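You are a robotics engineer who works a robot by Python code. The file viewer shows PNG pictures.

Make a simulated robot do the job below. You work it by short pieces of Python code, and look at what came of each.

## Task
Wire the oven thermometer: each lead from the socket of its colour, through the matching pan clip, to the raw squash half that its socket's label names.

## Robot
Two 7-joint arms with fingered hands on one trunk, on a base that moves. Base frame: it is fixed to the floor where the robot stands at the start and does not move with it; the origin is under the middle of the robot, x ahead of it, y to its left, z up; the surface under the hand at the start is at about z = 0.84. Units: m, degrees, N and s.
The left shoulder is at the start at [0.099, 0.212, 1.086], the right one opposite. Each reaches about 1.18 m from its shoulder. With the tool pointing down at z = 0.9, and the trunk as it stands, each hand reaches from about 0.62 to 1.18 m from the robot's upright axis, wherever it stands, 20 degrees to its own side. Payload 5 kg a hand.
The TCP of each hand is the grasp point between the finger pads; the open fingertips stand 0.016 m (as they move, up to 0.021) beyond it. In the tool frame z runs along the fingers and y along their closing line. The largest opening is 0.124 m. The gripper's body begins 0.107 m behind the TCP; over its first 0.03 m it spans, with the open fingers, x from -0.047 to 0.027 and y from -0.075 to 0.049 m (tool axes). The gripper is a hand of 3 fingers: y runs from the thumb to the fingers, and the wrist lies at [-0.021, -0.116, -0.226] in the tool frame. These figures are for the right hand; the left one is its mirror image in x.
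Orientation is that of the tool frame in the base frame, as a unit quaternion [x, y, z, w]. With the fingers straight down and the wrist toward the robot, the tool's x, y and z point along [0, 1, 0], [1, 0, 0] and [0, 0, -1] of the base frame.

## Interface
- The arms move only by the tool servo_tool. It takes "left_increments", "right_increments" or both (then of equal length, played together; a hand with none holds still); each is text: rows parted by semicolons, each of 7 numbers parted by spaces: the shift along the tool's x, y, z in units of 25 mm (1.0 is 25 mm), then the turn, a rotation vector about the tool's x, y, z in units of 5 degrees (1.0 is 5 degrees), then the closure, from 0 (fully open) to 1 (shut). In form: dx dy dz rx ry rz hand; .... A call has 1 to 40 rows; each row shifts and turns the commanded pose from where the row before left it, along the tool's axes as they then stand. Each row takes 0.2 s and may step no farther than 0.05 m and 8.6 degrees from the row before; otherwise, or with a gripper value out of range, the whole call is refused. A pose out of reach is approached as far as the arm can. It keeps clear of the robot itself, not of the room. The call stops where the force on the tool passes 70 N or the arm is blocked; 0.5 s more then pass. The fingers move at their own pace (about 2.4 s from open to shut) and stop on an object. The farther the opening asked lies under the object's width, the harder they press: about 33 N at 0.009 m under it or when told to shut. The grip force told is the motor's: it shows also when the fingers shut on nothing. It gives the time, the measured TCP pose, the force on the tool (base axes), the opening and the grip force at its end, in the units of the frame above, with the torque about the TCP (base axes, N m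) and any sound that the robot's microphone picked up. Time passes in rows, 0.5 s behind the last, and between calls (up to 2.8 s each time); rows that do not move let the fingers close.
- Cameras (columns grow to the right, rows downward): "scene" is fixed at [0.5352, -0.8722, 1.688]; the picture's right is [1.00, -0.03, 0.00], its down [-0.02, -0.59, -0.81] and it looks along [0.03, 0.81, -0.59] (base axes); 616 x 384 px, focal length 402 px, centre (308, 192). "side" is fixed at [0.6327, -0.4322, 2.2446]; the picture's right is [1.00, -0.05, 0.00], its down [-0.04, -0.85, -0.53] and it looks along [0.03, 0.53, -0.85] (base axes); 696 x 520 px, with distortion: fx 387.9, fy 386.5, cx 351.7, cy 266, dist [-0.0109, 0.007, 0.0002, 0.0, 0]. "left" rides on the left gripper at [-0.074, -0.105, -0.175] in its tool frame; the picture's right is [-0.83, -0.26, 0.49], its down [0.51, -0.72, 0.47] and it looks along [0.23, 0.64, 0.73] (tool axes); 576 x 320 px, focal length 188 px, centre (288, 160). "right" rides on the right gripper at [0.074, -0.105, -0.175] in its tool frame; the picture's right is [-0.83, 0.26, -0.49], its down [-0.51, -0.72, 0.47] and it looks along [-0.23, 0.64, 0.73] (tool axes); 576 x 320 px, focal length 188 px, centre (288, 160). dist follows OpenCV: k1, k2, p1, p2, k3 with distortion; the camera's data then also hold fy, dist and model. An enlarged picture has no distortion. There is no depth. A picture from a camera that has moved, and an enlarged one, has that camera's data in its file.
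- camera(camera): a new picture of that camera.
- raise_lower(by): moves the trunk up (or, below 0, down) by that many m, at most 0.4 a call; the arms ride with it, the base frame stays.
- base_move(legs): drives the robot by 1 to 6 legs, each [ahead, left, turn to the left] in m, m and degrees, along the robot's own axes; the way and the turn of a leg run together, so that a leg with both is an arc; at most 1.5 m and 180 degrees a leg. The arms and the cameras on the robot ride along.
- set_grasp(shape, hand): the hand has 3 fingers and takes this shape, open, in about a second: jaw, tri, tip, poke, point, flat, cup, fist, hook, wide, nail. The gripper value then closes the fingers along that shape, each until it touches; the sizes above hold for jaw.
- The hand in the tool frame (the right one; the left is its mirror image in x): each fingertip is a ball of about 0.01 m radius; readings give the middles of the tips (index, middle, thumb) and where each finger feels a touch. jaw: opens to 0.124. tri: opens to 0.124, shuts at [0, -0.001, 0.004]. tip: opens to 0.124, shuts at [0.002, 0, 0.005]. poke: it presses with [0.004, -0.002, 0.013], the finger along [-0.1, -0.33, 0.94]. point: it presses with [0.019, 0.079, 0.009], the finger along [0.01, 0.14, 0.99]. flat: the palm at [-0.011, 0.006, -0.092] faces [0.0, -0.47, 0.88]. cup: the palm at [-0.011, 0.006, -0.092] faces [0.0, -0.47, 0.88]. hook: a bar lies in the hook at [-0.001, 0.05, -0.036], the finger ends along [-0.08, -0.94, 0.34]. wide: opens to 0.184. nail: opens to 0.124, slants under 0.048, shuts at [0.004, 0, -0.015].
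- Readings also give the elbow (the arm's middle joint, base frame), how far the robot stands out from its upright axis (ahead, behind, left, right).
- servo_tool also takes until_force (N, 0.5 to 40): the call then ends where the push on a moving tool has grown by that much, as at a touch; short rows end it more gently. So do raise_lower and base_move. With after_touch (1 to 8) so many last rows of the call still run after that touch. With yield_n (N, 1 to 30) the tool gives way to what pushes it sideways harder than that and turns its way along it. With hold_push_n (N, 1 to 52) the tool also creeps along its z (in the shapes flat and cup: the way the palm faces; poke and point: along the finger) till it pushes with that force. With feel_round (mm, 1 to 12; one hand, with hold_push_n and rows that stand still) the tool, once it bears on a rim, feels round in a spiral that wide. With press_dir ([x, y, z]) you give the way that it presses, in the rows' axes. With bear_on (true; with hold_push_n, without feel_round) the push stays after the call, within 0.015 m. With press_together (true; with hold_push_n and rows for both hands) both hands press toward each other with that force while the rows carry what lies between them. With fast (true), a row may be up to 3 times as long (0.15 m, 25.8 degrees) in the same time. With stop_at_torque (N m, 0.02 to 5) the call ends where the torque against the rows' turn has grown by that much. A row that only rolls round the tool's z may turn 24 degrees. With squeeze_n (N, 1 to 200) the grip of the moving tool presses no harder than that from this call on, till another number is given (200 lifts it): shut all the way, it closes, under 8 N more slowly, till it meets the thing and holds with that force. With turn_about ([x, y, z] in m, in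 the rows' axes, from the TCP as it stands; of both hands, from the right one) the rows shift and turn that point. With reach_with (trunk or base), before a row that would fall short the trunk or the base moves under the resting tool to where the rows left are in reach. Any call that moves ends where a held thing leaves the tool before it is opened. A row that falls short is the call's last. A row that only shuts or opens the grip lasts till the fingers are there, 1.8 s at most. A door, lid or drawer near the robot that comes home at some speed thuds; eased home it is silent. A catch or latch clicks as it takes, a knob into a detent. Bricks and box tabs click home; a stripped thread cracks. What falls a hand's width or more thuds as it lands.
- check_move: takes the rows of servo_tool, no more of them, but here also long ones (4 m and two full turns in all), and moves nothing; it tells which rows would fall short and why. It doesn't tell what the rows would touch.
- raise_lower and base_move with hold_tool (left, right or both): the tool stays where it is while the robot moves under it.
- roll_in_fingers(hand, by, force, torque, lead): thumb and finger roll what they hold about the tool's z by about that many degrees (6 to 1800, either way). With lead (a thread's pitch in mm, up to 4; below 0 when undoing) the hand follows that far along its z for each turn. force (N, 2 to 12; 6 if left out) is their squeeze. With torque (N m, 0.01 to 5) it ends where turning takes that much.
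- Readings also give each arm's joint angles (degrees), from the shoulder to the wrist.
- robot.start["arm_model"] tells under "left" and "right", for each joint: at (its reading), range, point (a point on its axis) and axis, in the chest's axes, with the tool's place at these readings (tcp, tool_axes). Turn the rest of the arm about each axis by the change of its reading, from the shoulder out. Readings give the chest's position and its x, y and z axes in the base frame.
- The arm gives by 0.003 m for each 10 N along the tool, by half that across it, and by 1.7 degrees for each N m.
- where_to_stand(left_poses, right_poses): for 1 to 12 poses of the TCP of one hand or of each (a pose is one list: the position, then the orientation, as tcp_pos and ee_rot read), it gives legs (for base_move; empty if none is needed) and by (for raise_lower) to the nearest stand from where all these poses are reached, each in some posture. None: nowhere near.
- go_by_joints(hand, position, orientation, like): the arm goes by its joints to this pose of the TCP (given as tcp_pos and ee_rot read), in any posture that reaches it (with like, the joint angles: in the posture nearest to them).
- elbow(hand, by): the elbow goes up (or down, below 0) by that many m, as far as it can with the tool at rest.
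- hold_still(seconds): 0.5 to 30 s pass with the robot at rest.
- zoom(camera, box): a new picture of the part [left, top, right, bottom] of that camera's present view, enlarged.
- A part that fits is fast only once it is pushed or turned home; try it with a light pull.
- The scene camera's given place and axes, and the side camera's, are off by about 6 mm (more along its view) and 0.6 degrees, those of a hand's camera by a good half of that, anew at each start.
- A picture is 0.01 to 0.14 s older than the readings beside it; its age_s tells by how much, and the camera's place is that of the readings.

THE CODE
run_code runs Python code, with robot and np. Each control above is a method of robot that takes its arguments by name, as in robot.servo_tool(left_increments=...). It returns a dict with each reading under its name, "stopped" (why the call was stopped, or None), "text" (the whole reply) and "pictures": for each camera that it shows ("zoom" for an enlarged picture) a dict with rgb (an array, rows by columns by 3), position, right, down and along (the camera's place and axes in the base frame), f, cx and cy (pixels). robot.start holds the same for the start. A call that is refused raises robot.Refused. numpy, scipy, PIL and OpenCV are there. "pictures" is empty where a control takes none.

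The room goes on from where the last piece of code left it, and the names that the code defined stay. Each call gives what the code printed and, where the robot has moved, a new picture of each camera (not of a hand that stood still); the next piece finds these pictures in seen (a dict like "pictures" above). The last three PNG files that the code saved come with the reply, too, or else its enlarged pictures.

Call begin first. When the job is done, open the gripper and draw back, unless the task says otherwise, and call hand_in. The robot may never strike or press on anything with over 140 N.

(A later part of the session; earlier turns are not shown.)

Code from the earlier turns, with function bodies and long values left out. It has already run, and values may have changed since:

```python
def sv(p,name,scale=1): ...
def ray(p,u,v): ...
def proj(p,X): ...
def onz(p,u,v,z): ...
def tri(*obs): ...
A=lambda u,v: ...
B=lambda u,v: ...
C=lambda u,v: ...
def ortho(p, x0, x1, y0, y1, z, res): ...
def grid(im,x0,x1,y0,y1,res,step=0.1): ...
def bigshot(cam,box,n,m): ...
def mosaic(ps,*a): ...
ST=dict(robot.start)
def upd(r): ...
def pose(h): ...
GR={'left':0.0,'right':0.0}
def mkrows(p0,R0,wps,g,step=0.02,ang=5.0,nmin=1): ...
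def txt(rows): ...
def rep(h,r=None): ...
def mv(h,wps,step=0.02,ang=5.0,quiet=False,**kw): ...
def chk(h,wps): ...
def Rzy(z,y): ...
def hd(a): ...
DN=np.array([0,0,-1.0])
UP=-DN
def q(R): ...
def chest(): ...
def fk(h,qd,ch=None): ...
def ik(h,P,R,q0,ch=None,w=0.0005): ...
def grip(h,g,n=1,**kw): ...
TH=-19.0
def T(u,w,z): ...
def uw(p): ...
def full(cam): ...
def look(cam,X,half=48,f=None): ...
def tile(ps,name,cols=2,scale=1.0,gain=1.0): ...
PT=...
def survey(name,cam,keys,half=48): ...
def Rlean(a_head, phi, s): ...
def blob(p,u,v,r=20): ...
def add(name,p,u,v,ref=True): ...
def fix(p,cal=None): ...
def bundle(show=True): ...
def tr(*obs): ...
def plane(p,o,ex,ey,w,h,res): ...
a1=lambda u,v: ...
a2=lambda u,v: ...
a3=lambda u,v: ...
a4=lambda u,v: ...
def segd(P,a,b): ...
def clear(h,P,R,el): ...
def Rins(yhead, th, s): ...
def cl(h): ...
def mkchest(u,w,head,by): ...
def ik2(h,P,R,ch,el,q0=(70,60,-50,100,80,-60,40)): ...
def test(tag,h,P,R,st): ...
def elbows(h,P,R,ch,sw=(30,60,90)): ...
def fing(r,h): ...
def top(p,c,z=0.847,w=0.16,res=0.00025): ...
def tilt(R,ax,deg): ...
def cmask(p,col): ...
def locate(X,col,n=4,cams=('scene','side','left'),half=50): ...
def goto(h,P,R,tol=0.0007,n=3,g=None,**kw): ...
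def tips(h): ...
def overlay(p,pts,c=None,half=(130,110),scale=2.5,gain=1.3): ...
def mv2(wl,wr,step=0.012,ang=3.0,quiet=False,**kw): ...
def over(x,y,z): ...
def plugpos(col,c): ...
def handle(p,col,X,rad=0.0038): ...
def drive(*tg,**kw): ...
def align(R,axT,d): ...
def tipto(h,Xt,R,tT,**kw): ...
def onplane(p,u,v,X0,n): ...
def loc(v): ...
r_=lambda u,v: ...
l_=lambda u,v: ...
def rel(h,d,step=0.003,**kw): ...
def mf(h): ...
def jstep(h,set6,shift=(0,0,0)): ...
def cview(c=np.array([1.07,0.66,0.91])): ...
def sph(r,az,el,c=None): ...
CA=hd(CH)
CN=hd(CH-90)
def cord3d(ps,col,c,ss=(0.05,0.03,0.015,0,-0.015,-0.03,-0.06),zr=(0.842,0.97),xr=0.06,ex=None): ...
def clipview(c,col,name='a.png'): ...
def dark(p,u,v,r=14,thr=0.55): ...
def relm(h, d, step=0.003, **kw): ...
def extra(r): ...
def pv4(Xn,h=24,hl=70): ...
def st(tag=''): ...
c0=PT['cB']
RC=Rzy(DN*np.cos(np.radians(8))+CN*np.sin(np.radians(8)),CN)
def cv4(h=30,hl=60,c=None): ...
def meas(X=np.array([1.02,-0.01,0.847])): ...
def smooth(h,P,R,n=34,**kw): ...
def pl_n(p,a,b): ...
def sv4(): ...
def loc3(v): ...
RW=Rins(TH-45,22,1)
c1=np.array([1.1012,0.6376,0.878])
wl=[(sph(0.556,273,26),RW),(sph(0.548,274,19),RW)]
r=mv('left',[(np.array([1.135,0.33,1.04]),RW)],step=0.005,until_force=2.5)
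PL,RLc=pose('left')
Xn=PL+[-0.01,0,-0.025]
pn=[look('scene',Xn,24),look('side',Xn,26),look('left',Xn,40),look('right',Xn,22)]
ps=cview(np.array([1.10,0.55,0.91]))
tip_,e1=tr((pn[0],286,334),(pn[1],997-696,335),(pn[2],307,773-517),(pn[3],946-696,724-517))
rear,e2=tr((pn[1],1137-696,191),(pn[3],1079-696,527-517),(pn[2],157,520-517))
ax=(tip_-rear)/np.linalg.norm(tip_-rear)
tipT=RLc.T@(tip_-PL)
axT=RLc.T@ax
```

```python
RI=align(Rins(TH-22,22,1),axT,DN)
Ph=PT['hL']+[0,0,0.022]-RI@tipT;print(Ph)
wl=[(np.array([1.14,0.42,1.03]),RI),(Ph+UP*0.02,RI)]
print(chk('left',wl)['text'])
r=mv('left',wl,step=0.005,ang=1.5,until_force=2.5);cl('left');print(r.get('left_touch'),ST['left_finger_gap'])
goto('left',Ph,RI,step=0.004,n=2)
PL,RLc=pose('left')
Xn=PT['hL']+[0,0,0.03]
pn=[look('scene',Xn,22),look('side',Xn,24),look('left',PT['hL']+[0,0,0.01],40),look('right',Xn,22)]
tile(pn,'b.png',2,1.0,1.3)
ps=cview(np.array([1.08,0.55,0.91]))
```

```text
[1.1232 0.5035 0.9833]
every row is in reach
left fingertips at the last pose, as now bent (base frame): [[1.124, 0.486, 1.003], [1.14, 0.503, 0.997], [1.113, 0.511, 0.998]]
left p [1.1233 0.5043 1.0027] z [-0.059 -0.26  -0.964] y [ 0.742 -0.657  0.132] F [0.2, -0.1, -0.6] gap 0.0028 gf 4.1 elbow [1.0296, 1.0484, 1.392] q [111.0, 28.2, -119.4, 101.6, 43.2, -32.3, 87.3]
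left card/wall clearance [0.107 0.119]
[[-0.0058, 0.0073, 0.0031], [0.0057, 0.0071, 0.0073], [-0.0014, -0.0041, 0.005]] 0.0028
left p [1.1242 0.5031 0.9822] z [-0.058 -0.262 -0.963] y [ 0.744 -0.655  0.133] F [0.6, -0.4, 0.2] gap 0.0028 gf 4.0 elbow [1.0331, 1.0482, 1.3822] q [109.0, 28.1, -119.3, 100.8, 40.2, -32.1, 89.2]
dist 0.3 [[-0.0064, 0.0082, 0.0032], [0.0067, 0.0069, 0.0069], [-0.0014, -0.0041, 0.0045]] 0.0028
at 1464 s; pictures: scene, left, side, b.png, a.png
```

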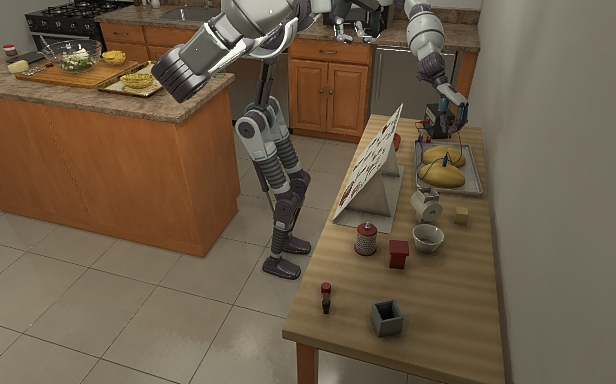

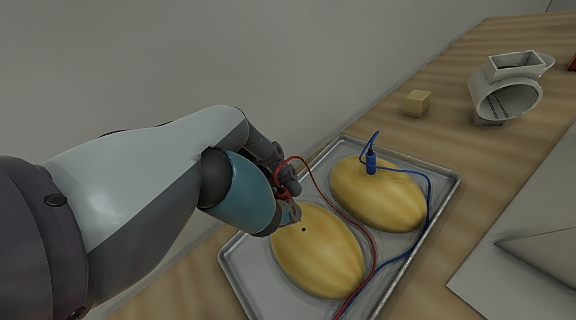

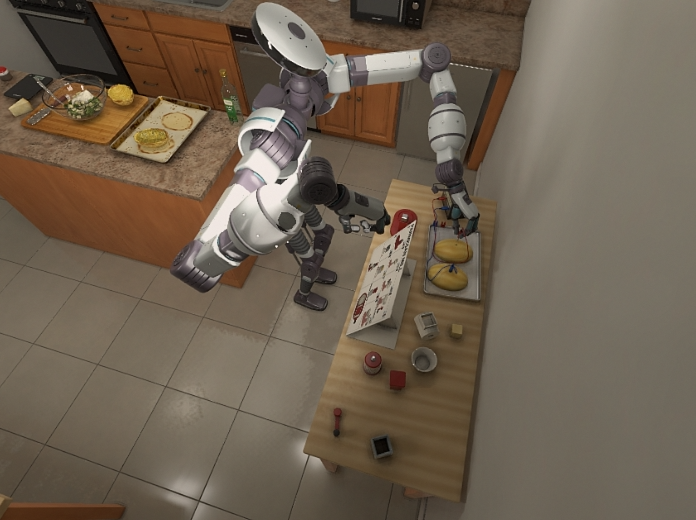

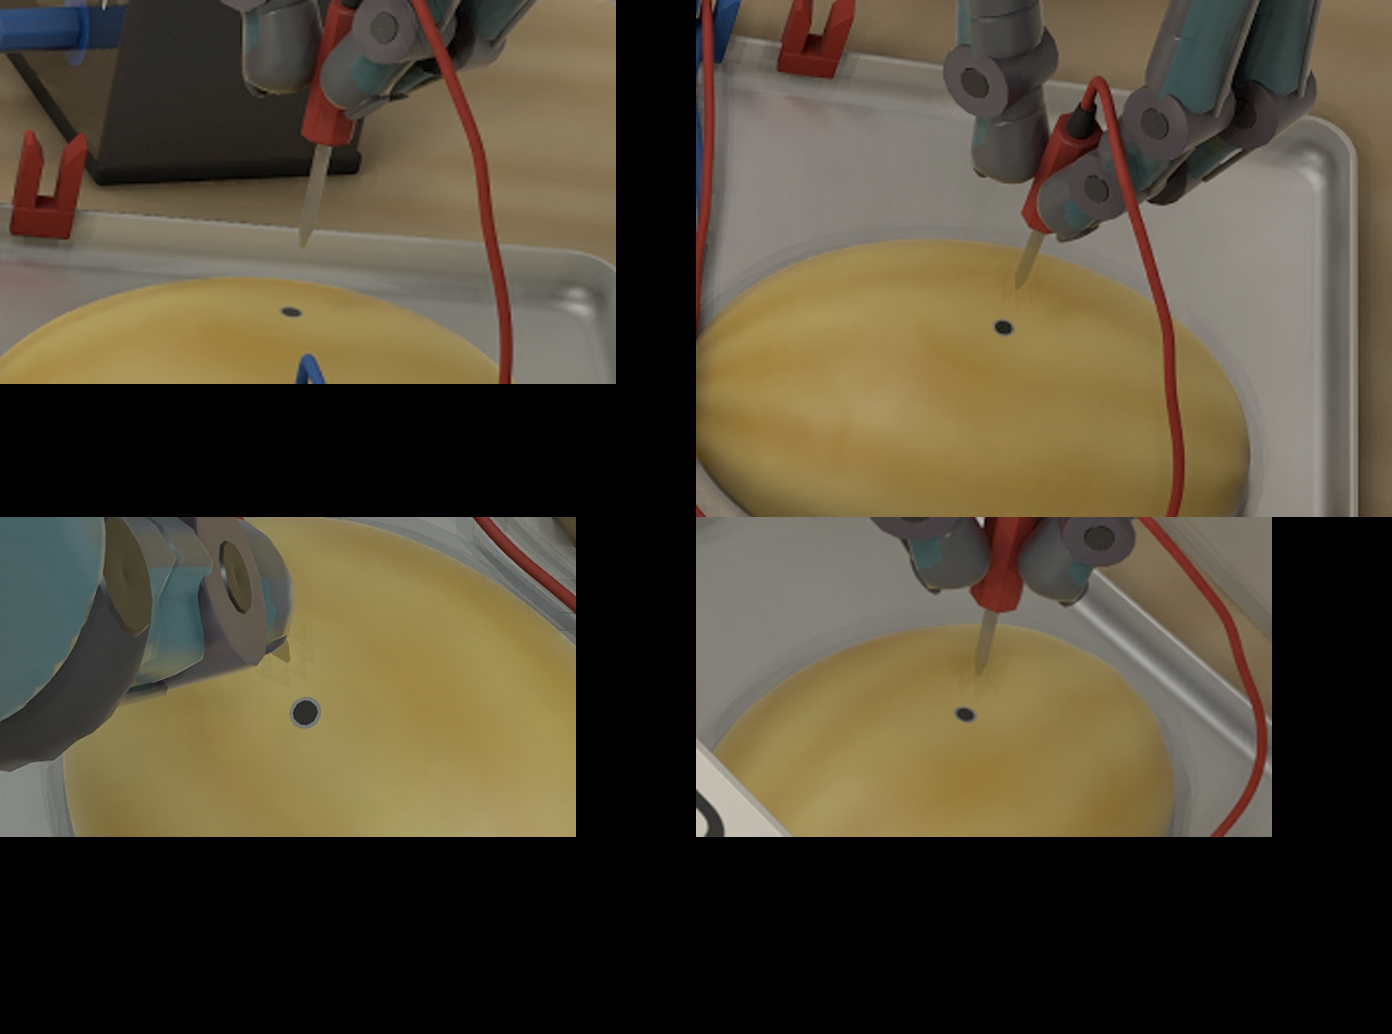

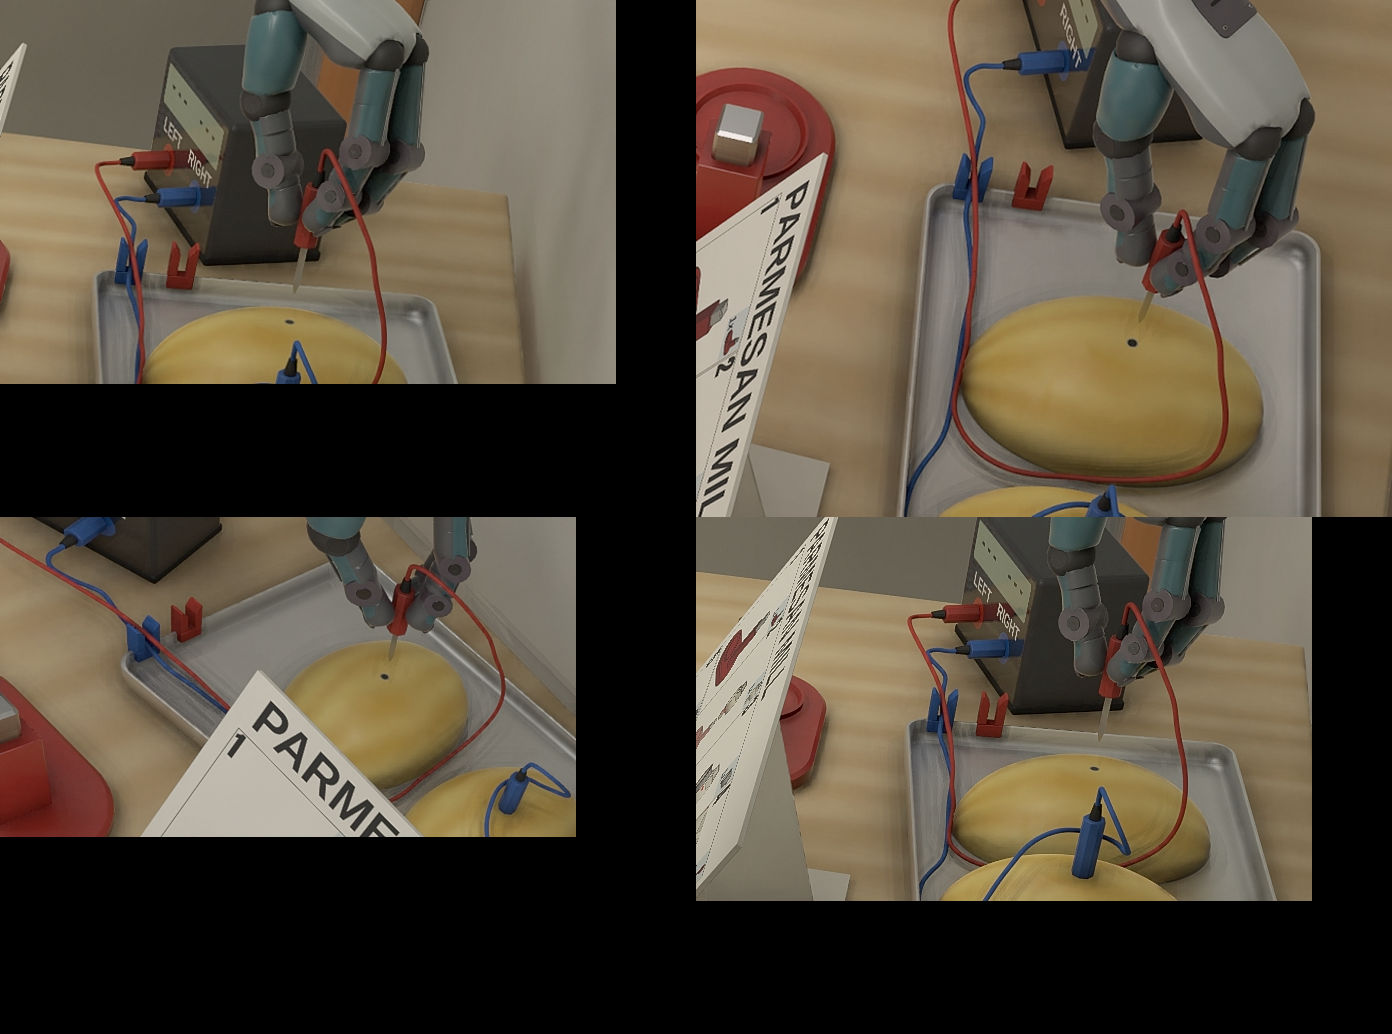

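```python
hh=[dark(pn[0],291,312),dark(pn[1],1004-696,327),dark(pn[2],305,712-517,r=22),dark(pn[3],965-696,714-517)];print(np.round(hh,1))
tt=[(303,247),(1017-696,290),(289,662-517),(978-696,676-517)]
H_,e1=tr(*[(p,*h) for p,h in zip(pn,hh)]);T_,e2=tr(*[(p,*h) for p,h in zip(pn,tt)])
print(H_,e1,T_,e2,(T_-H_)*1000)
J_,e3=tr((pn[1],1086-696,106),(ps[2],408,579-517),(ps[0],317,167));print(J_,e3,(T_-J_)/np.linalg.norm(T_-J_),np.linalg.norm(T_-J_))
d=H_+UP*0.005-T_
r=relm('left',d);rep('left')
Xn=PT['hL']+[0,0,0.012]
pn=[look('scene',Xn,16),look('side',Xn,16),look('left',PT['hL']+[0,0,0.005],30),look('right',Xn,16)]
tile(pn,'a.png',2,1.0,1.3)
```

```text
[[290.9 311.8]
 [307.4 327.3]
 [304.9 195.3]
 [268.7 197. ]]
[1.1269 0.4994 0.9001] [0.1 0.3 0.7 0.8] [1.1253 0.4978 0.9213] [0.3 0.6 0.3 0.8] [-1.6047 -1.6619 21.2784]
[1.1236 0.4987 1.0086] [1.8 0.4 1.5] [ 0.0197 -0.011  -0.9997] 0.08729470689584815
left p [1.1261 0.5053 0.9672] z [-0.058 -0.262 -0.963] y [ 0.744 -0.655  0.133] F [-0.1, -0.2, 0.4] gap 0.0028 gf 3.7 elbow [1.0338, 1.0491, 1.3645] q [107.3, 28.2, -118.9, 99.9, 38.8, -31.8, 89.2]
at 1466 s; pictures: scene, left, side, a.png
```

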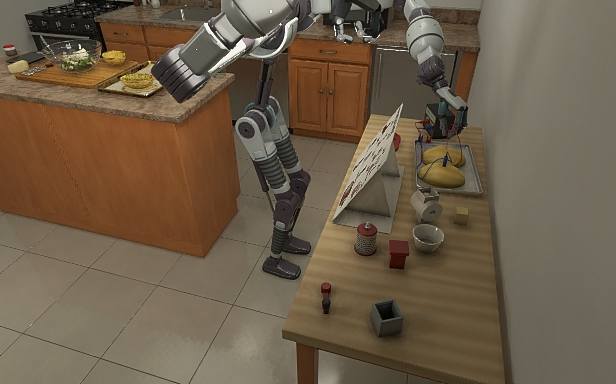

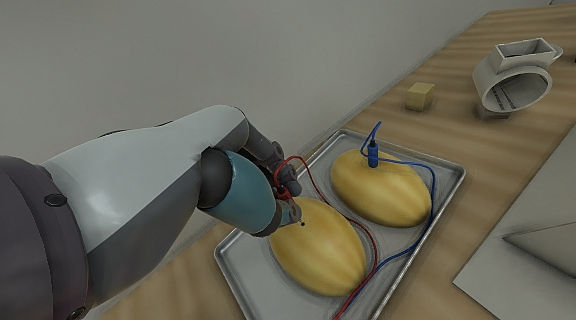

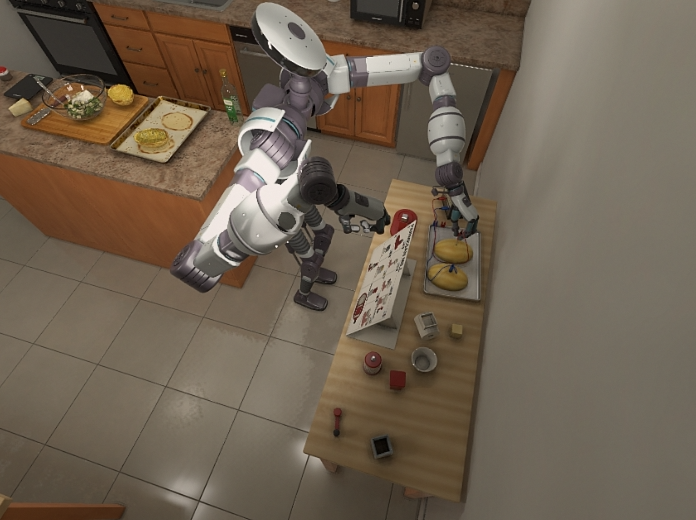

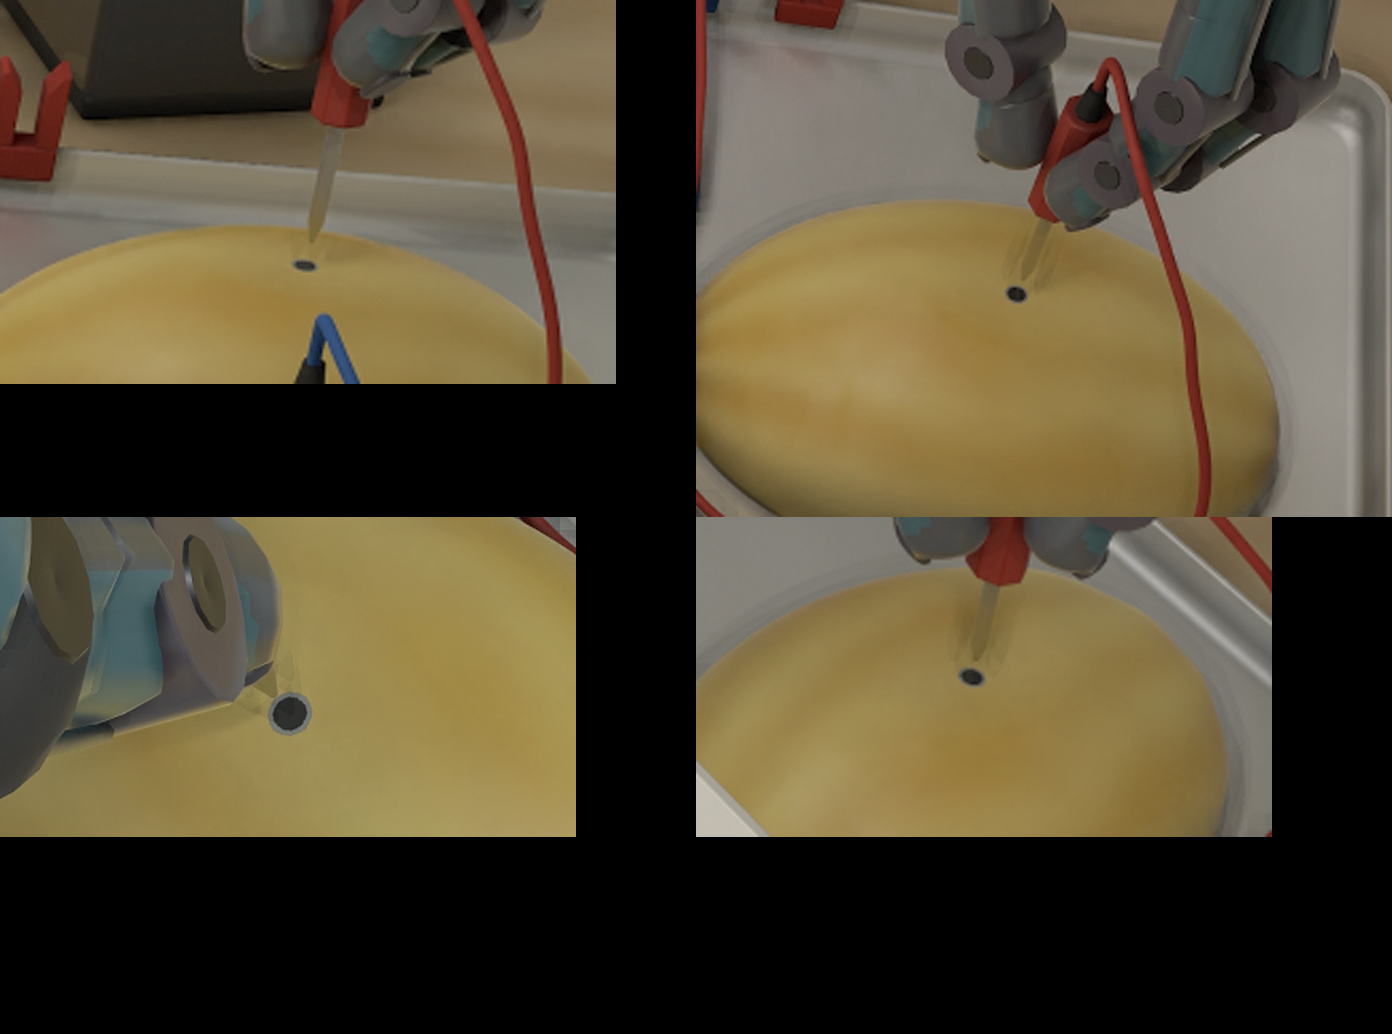

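```python
r=relm('left',[-0.0005,0,0])
z0=pose('left')[0][2]
def push(n,dz=0.003,fmax=9):
    for i in range(n):
        r=relm('left',[0,0,-dz],step=0.0015,until_force=7)
        r2=upd(robot.hold_still(seconds=0.6));f=np.array(ST['left_mean force']);sn='snap' in r['text'] or 'snap' in r2['text']
        print(i,round((z0-pose('left')[0][2])*1000,1),f,r['stopped'] is not None,sn,ST['left_finger_gap'],ST['left_grasp_force'],np.round(np.array([t for t in r2.get('left_touch') if t])*1000).tolist())
        if sn or r['stopped'] or abs(f).max()>fmax: break
push(9)
pn=pv4(PT['hL']+[0,0,0.02],20,50)
```

```text
0 2.2 [-0.26  0.1  -0.46] False False 0.0028 4.0 [[-6.0, 8.0, 3.0], [6.0, 7.0, 7.0], [0.0, -4.0, 5.0]]
1 5.2 [-0.25  0.37 -0.14] False False 0.0028 4.0 [[-7.0, 8.0, 3.0], [6.0, 7.0, 7.0], [-1.0, -4.0, 5.0]]
2 7.6 [ 0.14 -0.04  0.36] False False 0.0028 4.2 [[-5.0, 8.0, 3.0], [6.0, 7.0, 7.0], [-1.0, -4.0, 4.0]]
3 11.8 [ 0.17 -0.04 -0.41] False False 0.0028 4.4 [[-5.0, 7.0, 3.0], [6.0, 7.0, 6.0], [-1.0, -4.0, 5.0]]
4 14.7 [-0.11 -0.11 -0.27] False False 0.0028 4.3 [[-6.0, 8.0, 4.0], [6.0, 8.0, 6.0], [-1.0, -4.0, 5.0]]
5 16.6 [ 0.1  -0.27 -0.04] False False 0.0028 4.1 [[-7.0, 8.0, 4.0], [6.0, 7.0, 7.0], [-1.0, -4.0, 5.0]]
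6 18.3 [ 0.11 -0.27  1.2 ] False False 0.0028 3.7 [[-6.0, 8.0, 2.0], [7.0, 6.0, 8.0], [-1.0, -5.0, 5.0]]
7 22.6 [ 0.49 -0.53  1.1 ] False False 0.0029 4.2 [[-6.0, 7.0, 3.0], [6.0, 7.0, 8.0], [-0.0, -4.0, 5.0]]
8 26.2 [ 0.72 -0.69  0.71] False False 0.0046 4.5 [[-6.0, 6.0, 2.0], [6.0, 6.0, 9.0], [-0.0, -4.0, 5.0]]
at 1479 s; pictures: scene, left, side, a.png
```

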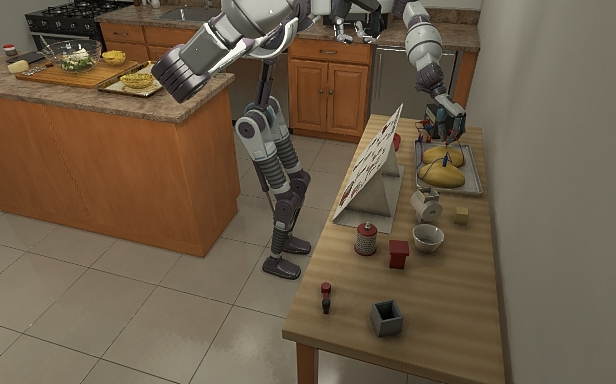

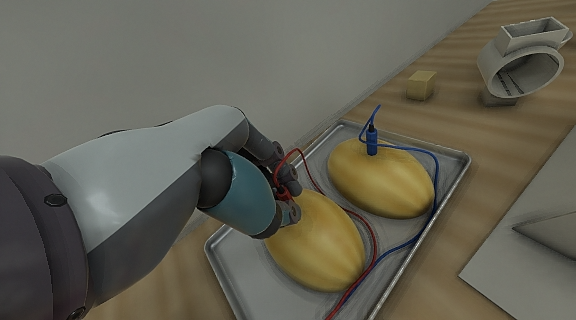

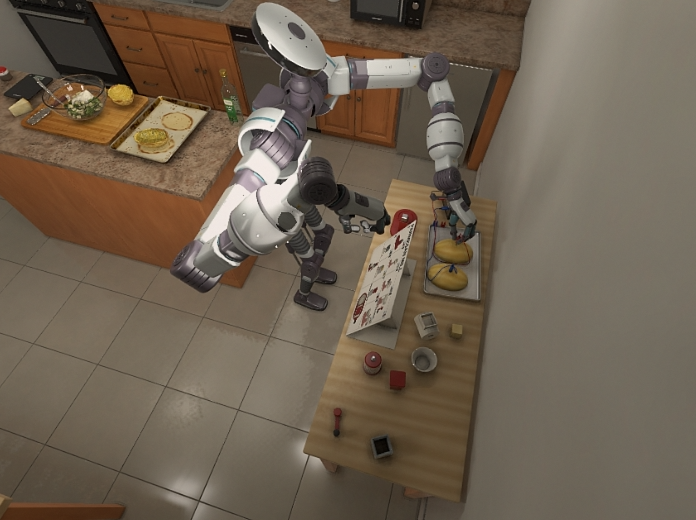

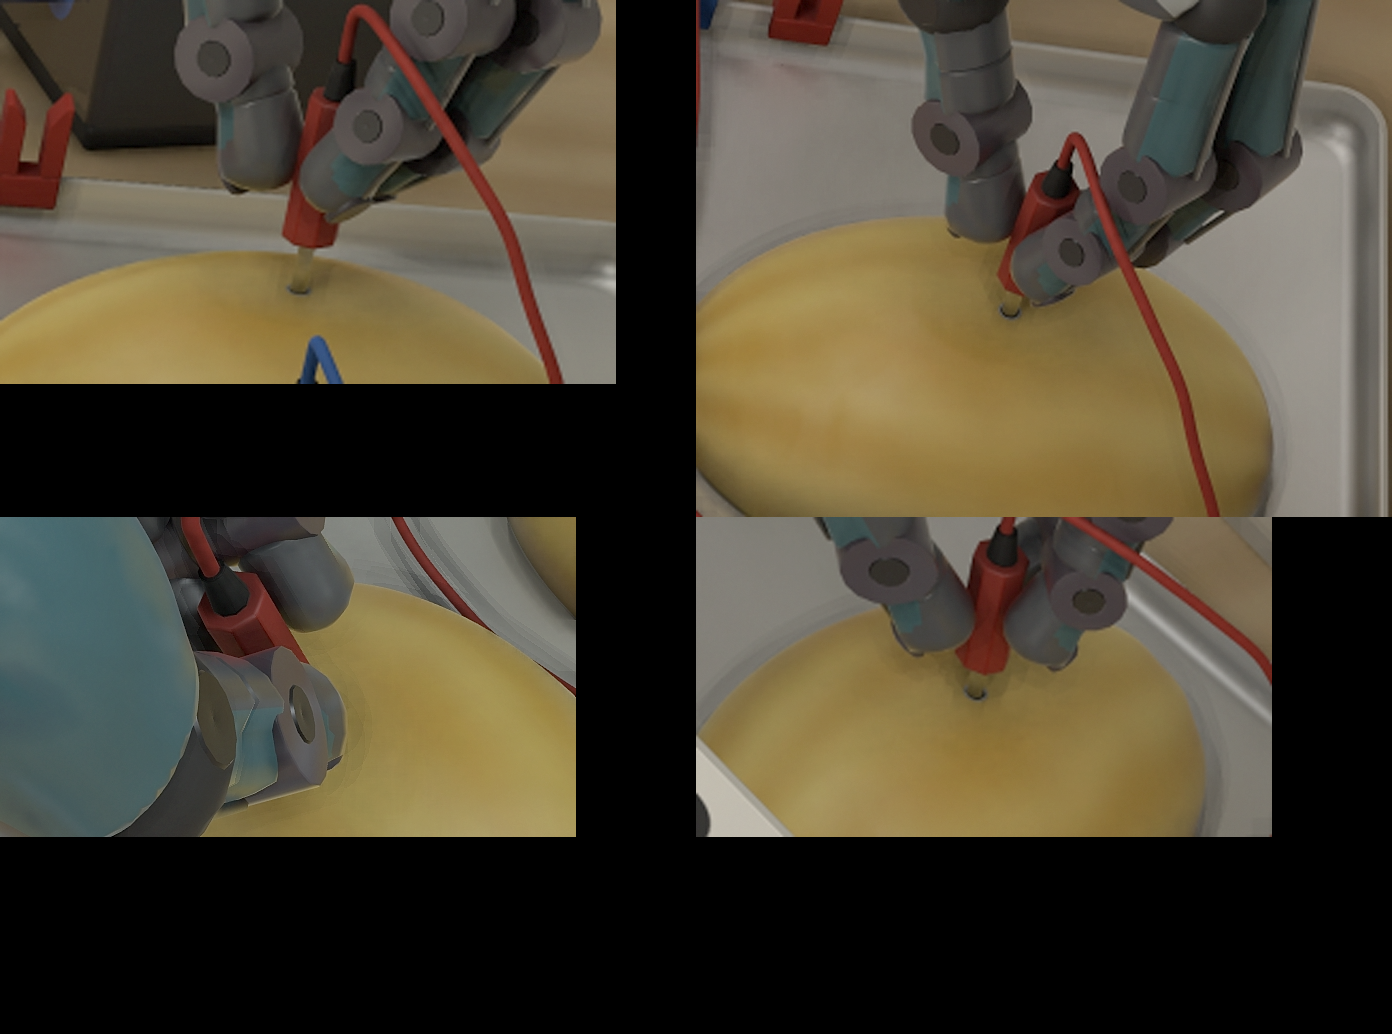

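```python
r=grip('left',1.0,n=3,squeeze_n=7);print(ST['left_finger_gap'],ST['left_grasp_force'])
push(7,dz=0.0025,fmax=10)
pn=pv4(PT['hL']+[0,0,0.02],20,50)
```

```text
0.0022 4.7
0 28.1 [0.77 0.31 2.47] False False 0.0028 7.0 [[-7.0, 8.0, 3.0], [6.0, 6.0, 10.0], [-1.0, -4.0, 6.0]]
1 28.7 [ 1.01 -0.04  4.35] False False 0.0025 7.0 [[-7.0, 8.0, 3.0], [6.0, 7.0, 11.0], [-0.0, -3.0, 6.0]]
2 32.4 [0.59 0.09 3.35] False False 0.0025 7.6 [[-7.0, 8.0, 3.0], [6.0, 7.0, 10.0], [-1.0, -2.0, 6.0]]
3 33.8 [ 1.14 -0.08  3.94] False False 0.0025 7.6 [[-6.0, 8.0, 3.0], [6.0, 7.0, 11.0], [-1.0, -3.0, 5.0]]
4 36.0 [1.26 0.09 3.97] False False 0.0025 7.4 [[-7.0, 8.0, 3.0], [6.0, 7.0, 11.0], [-1.0, -3.0, 5.0]]
5 38.0 [1.09 0.2  3.37] False False 0.0025 7.2 [[-7.0, 8.0, 3.0], [6.0, 7.0, 11.0], [-1.0, -3.0, 4.0]]
  >> heard: snap
6 41.4 [0.75 0.   3.6 ] False True 0.0028 7.5 [[-8.0, 7.0, 2.0], [6.0, 6.0, 10.0], [-1.0, -2.0, 5.0]]
at 1489 s; pictures: scene, left, side, a.png
```

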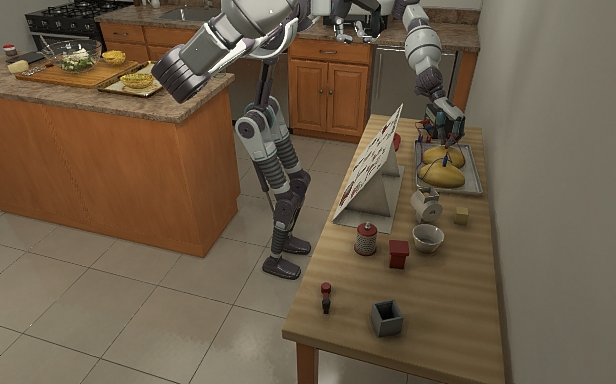

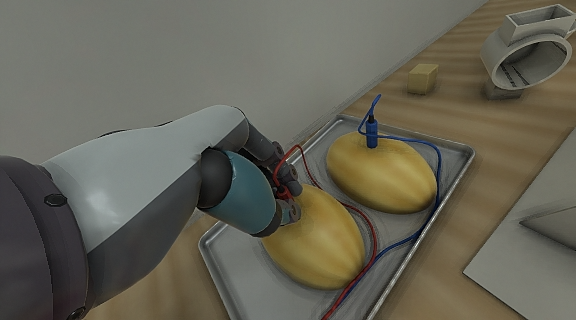

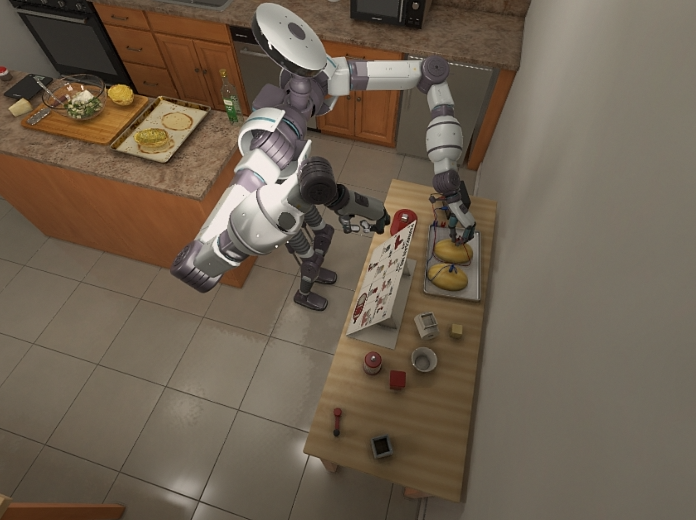

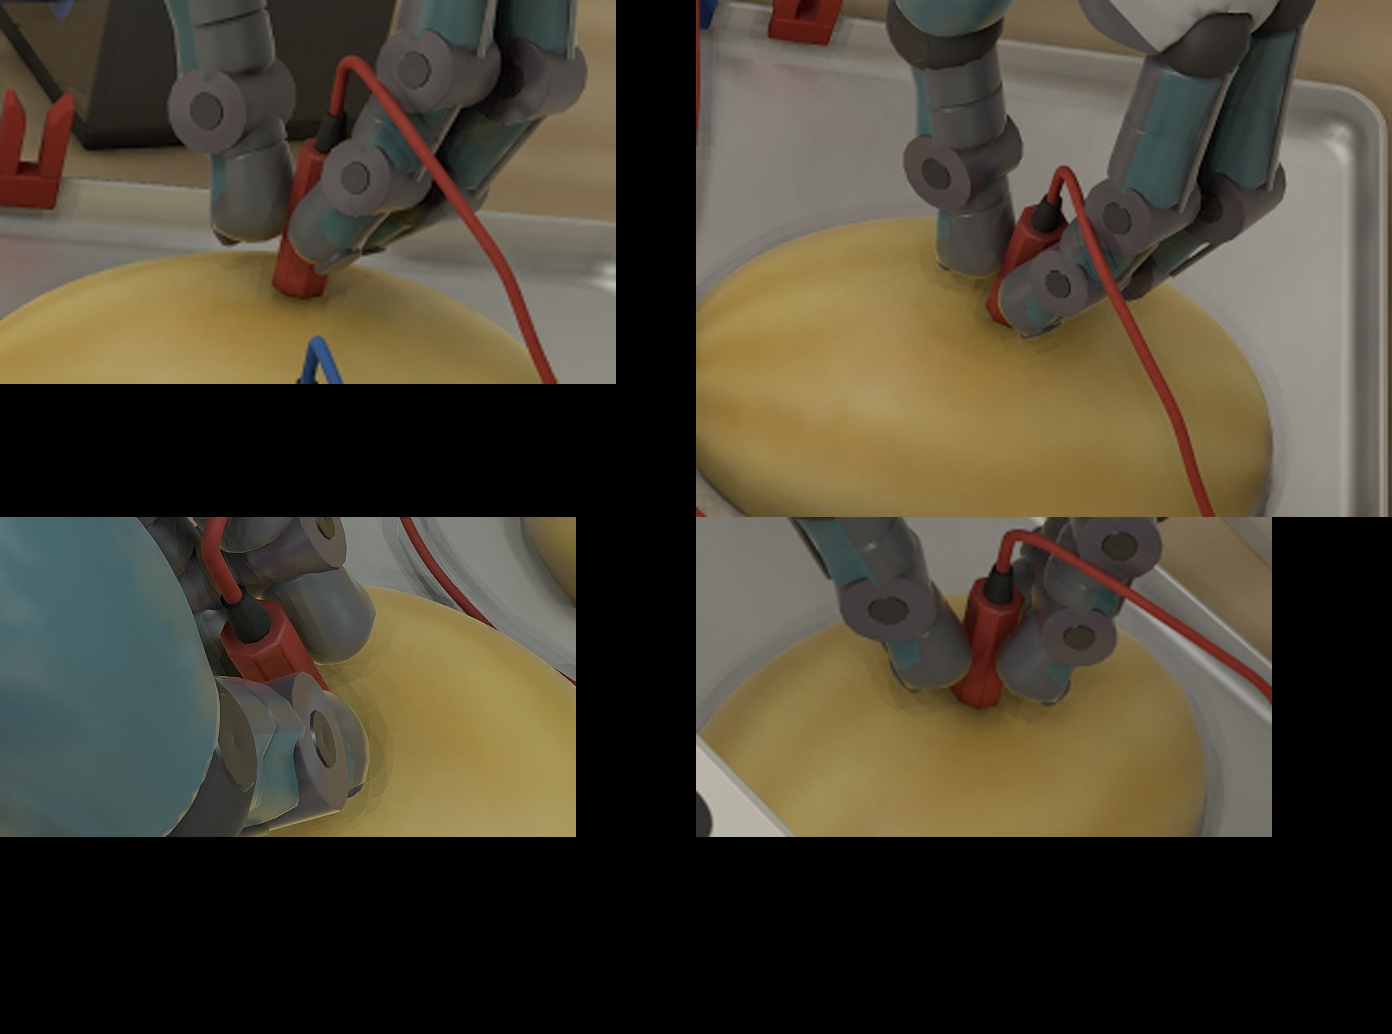

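```python
r=relm('left',UP*0.0008)
for g in (0.92,0.86):
    r=grip('left',g,n=2);print(g,ST['left_finger_gap'],ST['left_force'],r.get('left_touch'))
if not r.get('left_touch'):
    for g in (0.78,0.7):
        r=grip('left',g,n=2);print(g,ST['left_finger_gap'],ST['left_force'],r.get('left_touch'))
pn=pv4(PT['hL']+[0,0,0.03],26,70)
```

```text
0.92 0.0096 [0.5, -0.4, -0.2] [[-0.0067, 0.009, 0.0027], None, None]
0.86 0.0161 [0.9, 0.2, 0.5] None
0.78 0.0255 [-0.1, 0.0, -0.4] None
0.7 0.0347 [0.4, -0.4, -0.4] None
at 1493 s; pictures: scene, left, side, a.png
```

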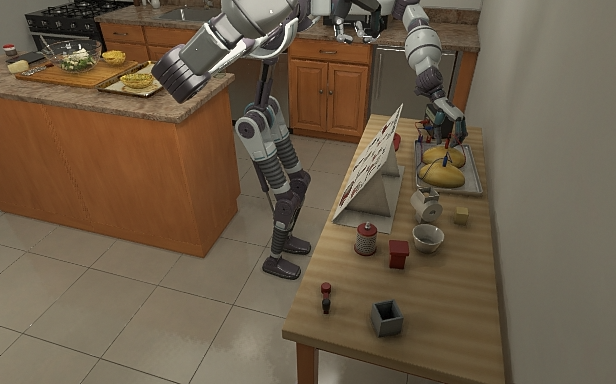

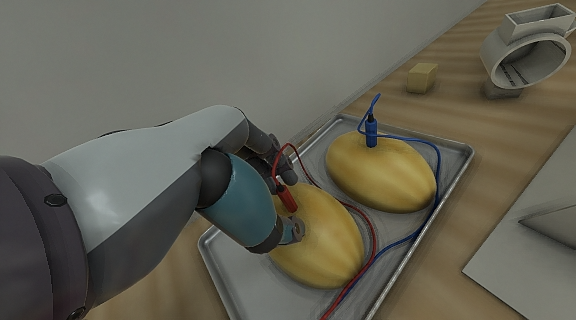

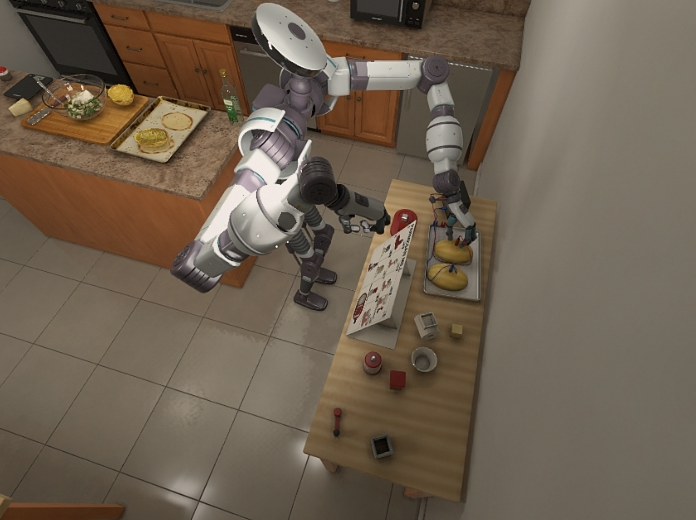

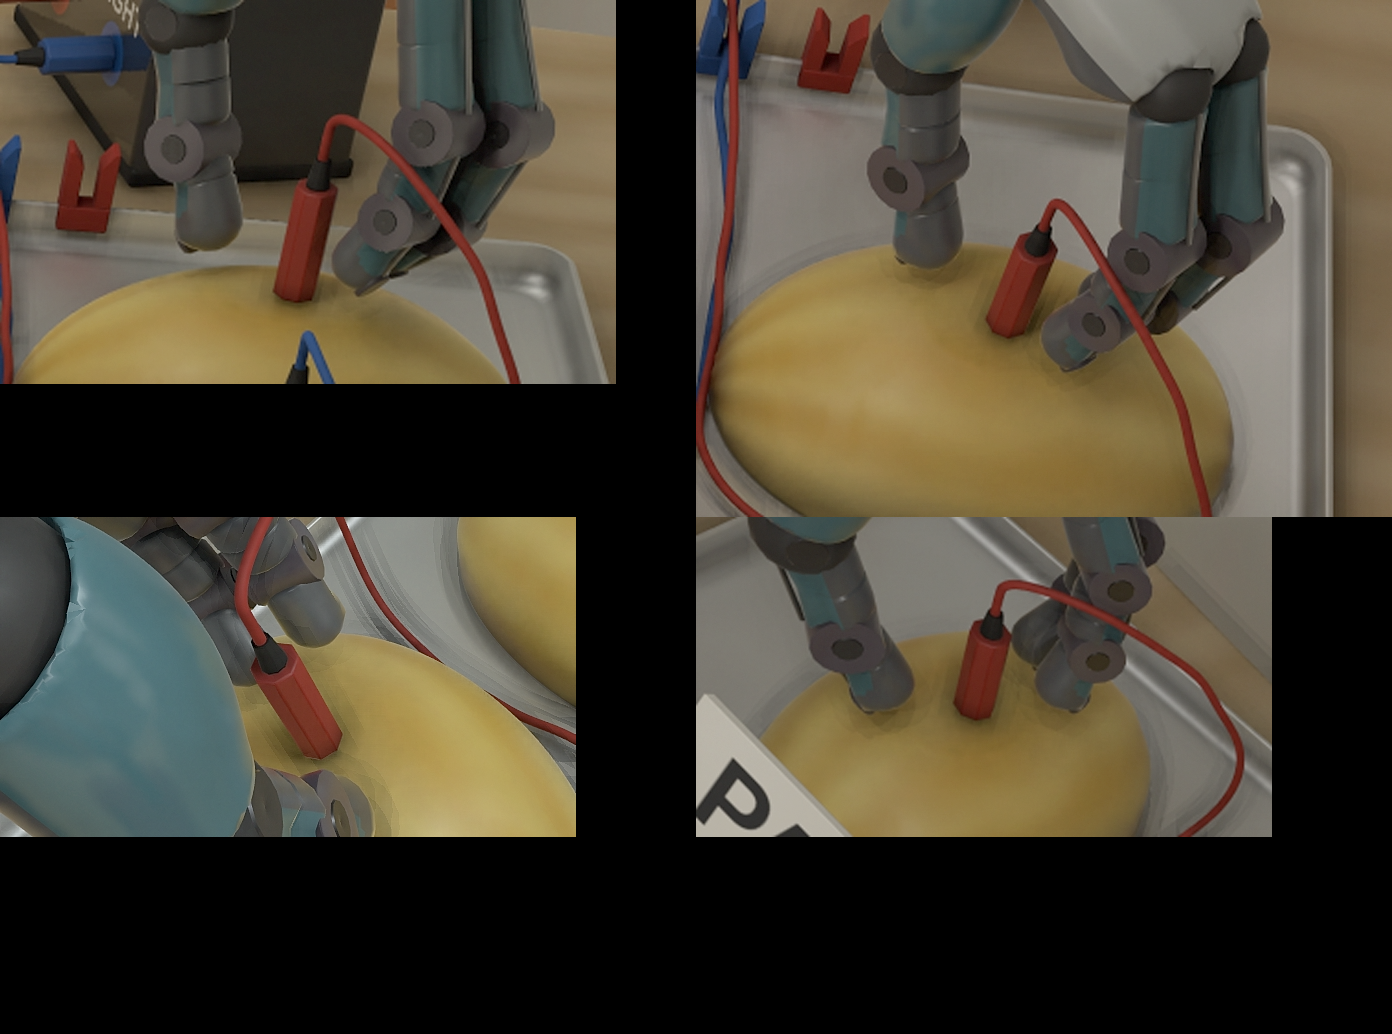

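```python
PL,RLc=pose('left');xv=RLc[:,0].copy();xv[2]=0;xv/=np.linalg.norm(xv)
r=relm('left',xv*0.03+UP*0.012,step=0.003,until_force=2.5);print(r['stopped'])
r=relm('left',xv*0.01+UP*0.07,step=0.006,until_force=2.5);print(r['stopped'])
mv('left',[(np.array([1.08,0.66,1.06]),RC)],step=0.012,ang=3)
upd(robot.set_grasp(shape='tip',hand='left'));GR['left']=0;grip('left',0.8,n=2,squeeze_n=5)
mv('left',[(np.array([1.07,0.68,0.98]),RC)],step=0.012,ang=3);cl('left')
cm=(c0+c1)/2
p3=cv4(36,80,cm)
print('red, relative to the red clip');o=cord3d(p3,'r',c1,ss=(0.10,0.08,0.06,0.04,0.03,0.02,-0.02,-0.03,-0.04,-0.06,-0.08),xr=0.07,zr=(0.84,0.92))
print('blue');ob=cord3d(p3,'b',c0,ss=(0.03,0.015,-0.03,-0.05),xr=0.03,zr=(0.84,0.9))
```

```text
None
None
left p [1.0803 0.6612 1.0613] z [ 0.139 -0.035 -0.99 ] y [ 0.964 -0.226  0.144] F [0.0, 0.2, -0.2] gap 0.0349 gf 0.0 elbow [1.0125, 1.1118, 1.4554] q [120.1, 35.4, -120.8, 125.0, 42.1, -74.0, 109.3]
left p [1.0702 0.6807 0.981 ] z [ 0.133 -0.032 -0.991] y [ 0.966 -0.22   0.136] F [0.7, 0.7, 0.2] gap 0.0252 gf 0.0 elbow [1.0219, 1.1108, 1.3994] q [113.2, 35.4, -124.4, 124.4, 33.1, -74.0, 113.9]
left card/wall clearance [0.13  0.229]
red, relative to the red clip
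s +0.100 across -38.0 mm z 0.8500 cost 5.7
s +0.080 across -53.5 mm z 0.8825 cost 1.0
s +0.060 across -50.5 mm z 0.8845 cost 0.9
s +0.040 across -46.0 mm z 0.8830 cost 0.9
s +0.030 across -43.0 mm z 0.8810 cost 0.9
s +0.020 across -40.5 mm z 0.8795 cost 0.8
s -0.020 across -33.0 mm z 0.8675 cost 0.6
s -0.030 across -31.5 mm z 0.8645 cost 0.5
s -0.040 across -30.5 mm z 0.8630 cost 0.7
s -0.060 across -29.5 mm z 0.8595 cost 0.7
s -0.080 across -37.0 mm z 0.8790 cost 5.0
blue
s +0.030 across +3.5 mm z 0.8785 cost 0.7
s +0.015 across +2.0 mm z 0.8745 cost 1.0
s -0.030 across +1.0 mm z 0.8605 cost 0.8
s -0.050 across +2.5 mm z 0.8615 cost 1.1
at 1508 s; pictures: scene, left, side, a.png
```

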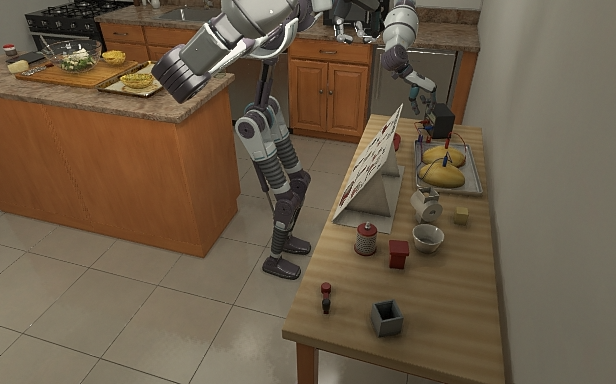

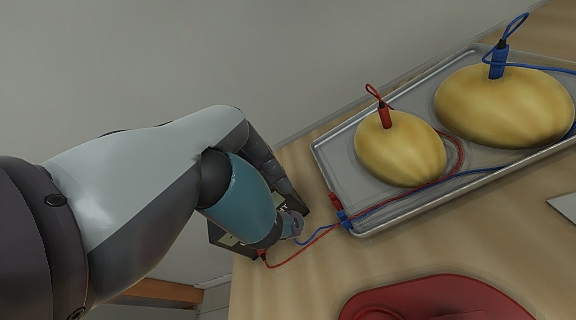

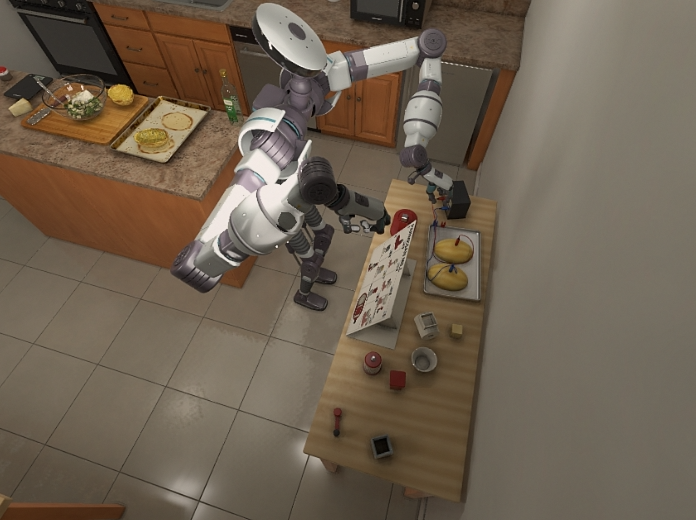

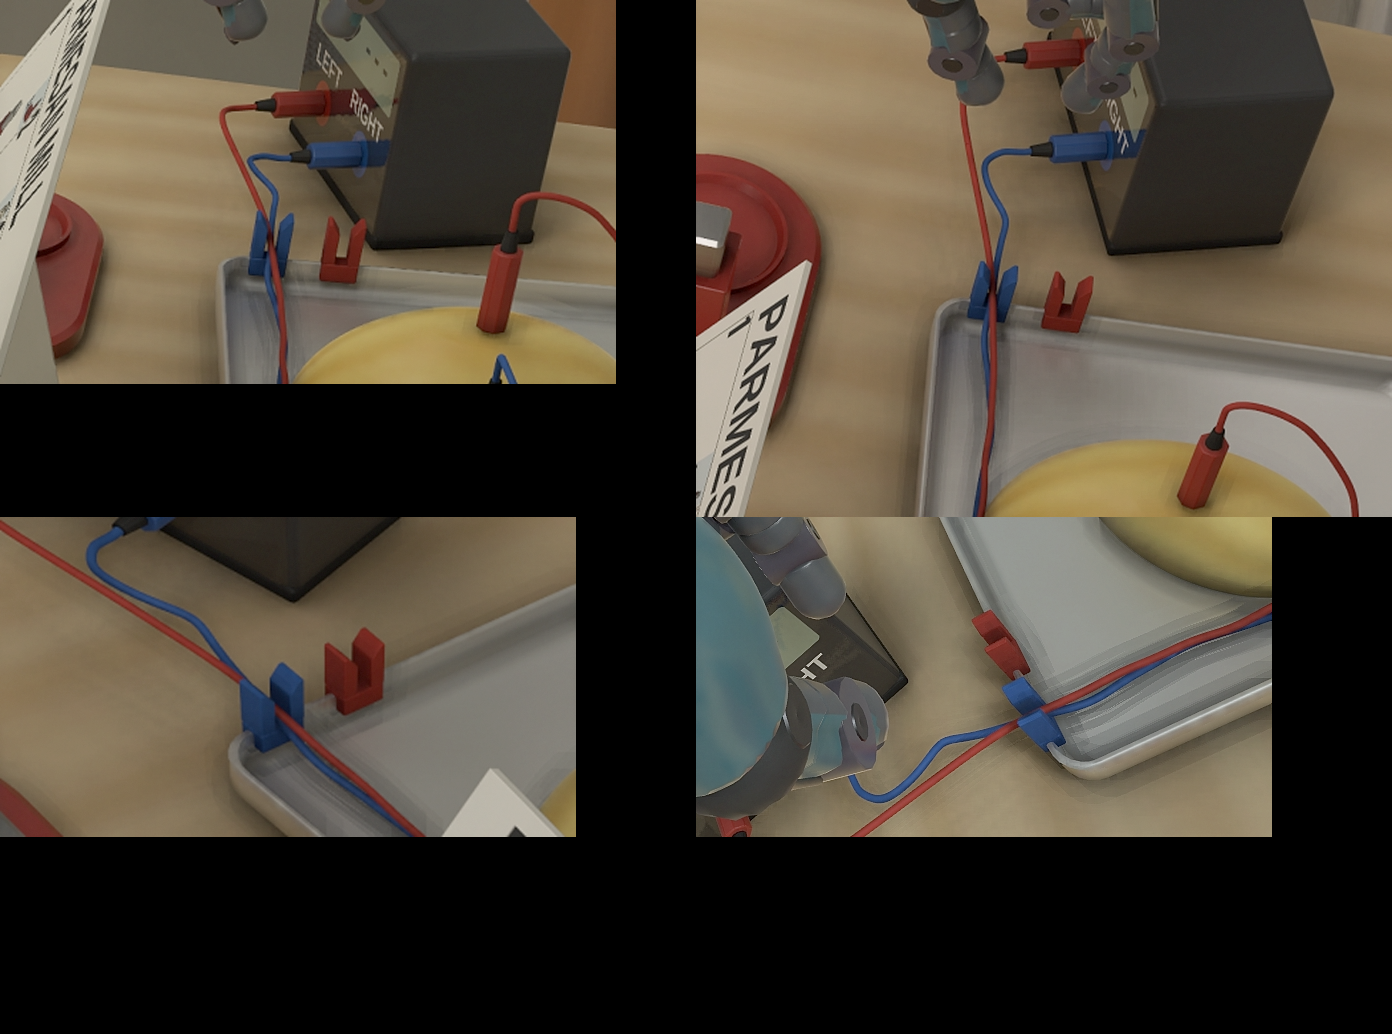

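```python
cor=[onz(fix(p3[1]),1111-696,253,0.84),onz(fix(p3[1]),1281-696,240,0.84)];print(cor)
Gr=o[3];print(Gr)
RC2=tilt(RC,CN,8);print(RC2[:,2],RC2[:,2]@CA)
grip('left',0.89,n=3);print(ST['left_finger_gap'],ST['left_fingertips'])
Pg=Gr+UP*0.001-RC2@np.array([-0.002,-0.001,0.0045])
goto('left',Pg+UP*0.025,RC2,step=0.008,ang=2);cl('left')
goto('left',Pg+UP*0.010,RC2,step=0.004,n=2,until_force=3)
p3=cv4(26,50,c0+CA*0.025)
```

```text
[array([1.1377, 0.6871, 0.84  ]), array([1.2216, 0.6909, 0.84  ])]
[1.0654 0.6869 0.883 ]
[ 0.1666  0.103  -0.9806] 0.13781867790849958
0.013 [[-0.0032, 0.0162, 0.0053], [0.0126, -0.0031, -0.0571], [0.0003, -0.0178, 0.0026]]
left p [1.067  0.6884 0.9127] z [ 0.161  0.104 -0.981] y [ 0.961 -0.241  0.132] F [0.2, -0.6, -0.1] gap 0.0129 gf 0.2 elbow [1.0301, 1.0778, 1.3497] q [105.9, 31.5, -124.9, 120.1, 29.9, -79.9, 111.1]
left card/wall clearance [0.105 0.233]
left p [1.0639 0.6888 0.898 ] z [ 0.167  0.1   -0.981] y [ 0.96  -0.245  0.138] F [-0.3, 0.0, -0.1] gap 0.0129 gf 0.1 elbow [1.0323, 1.0749, 1.3445] q [104.6, 31.0, -125.8, 119.4, 28.1, -79.6, 112.1]
at 1514 s; pictures: scene, left, side, a.png
```

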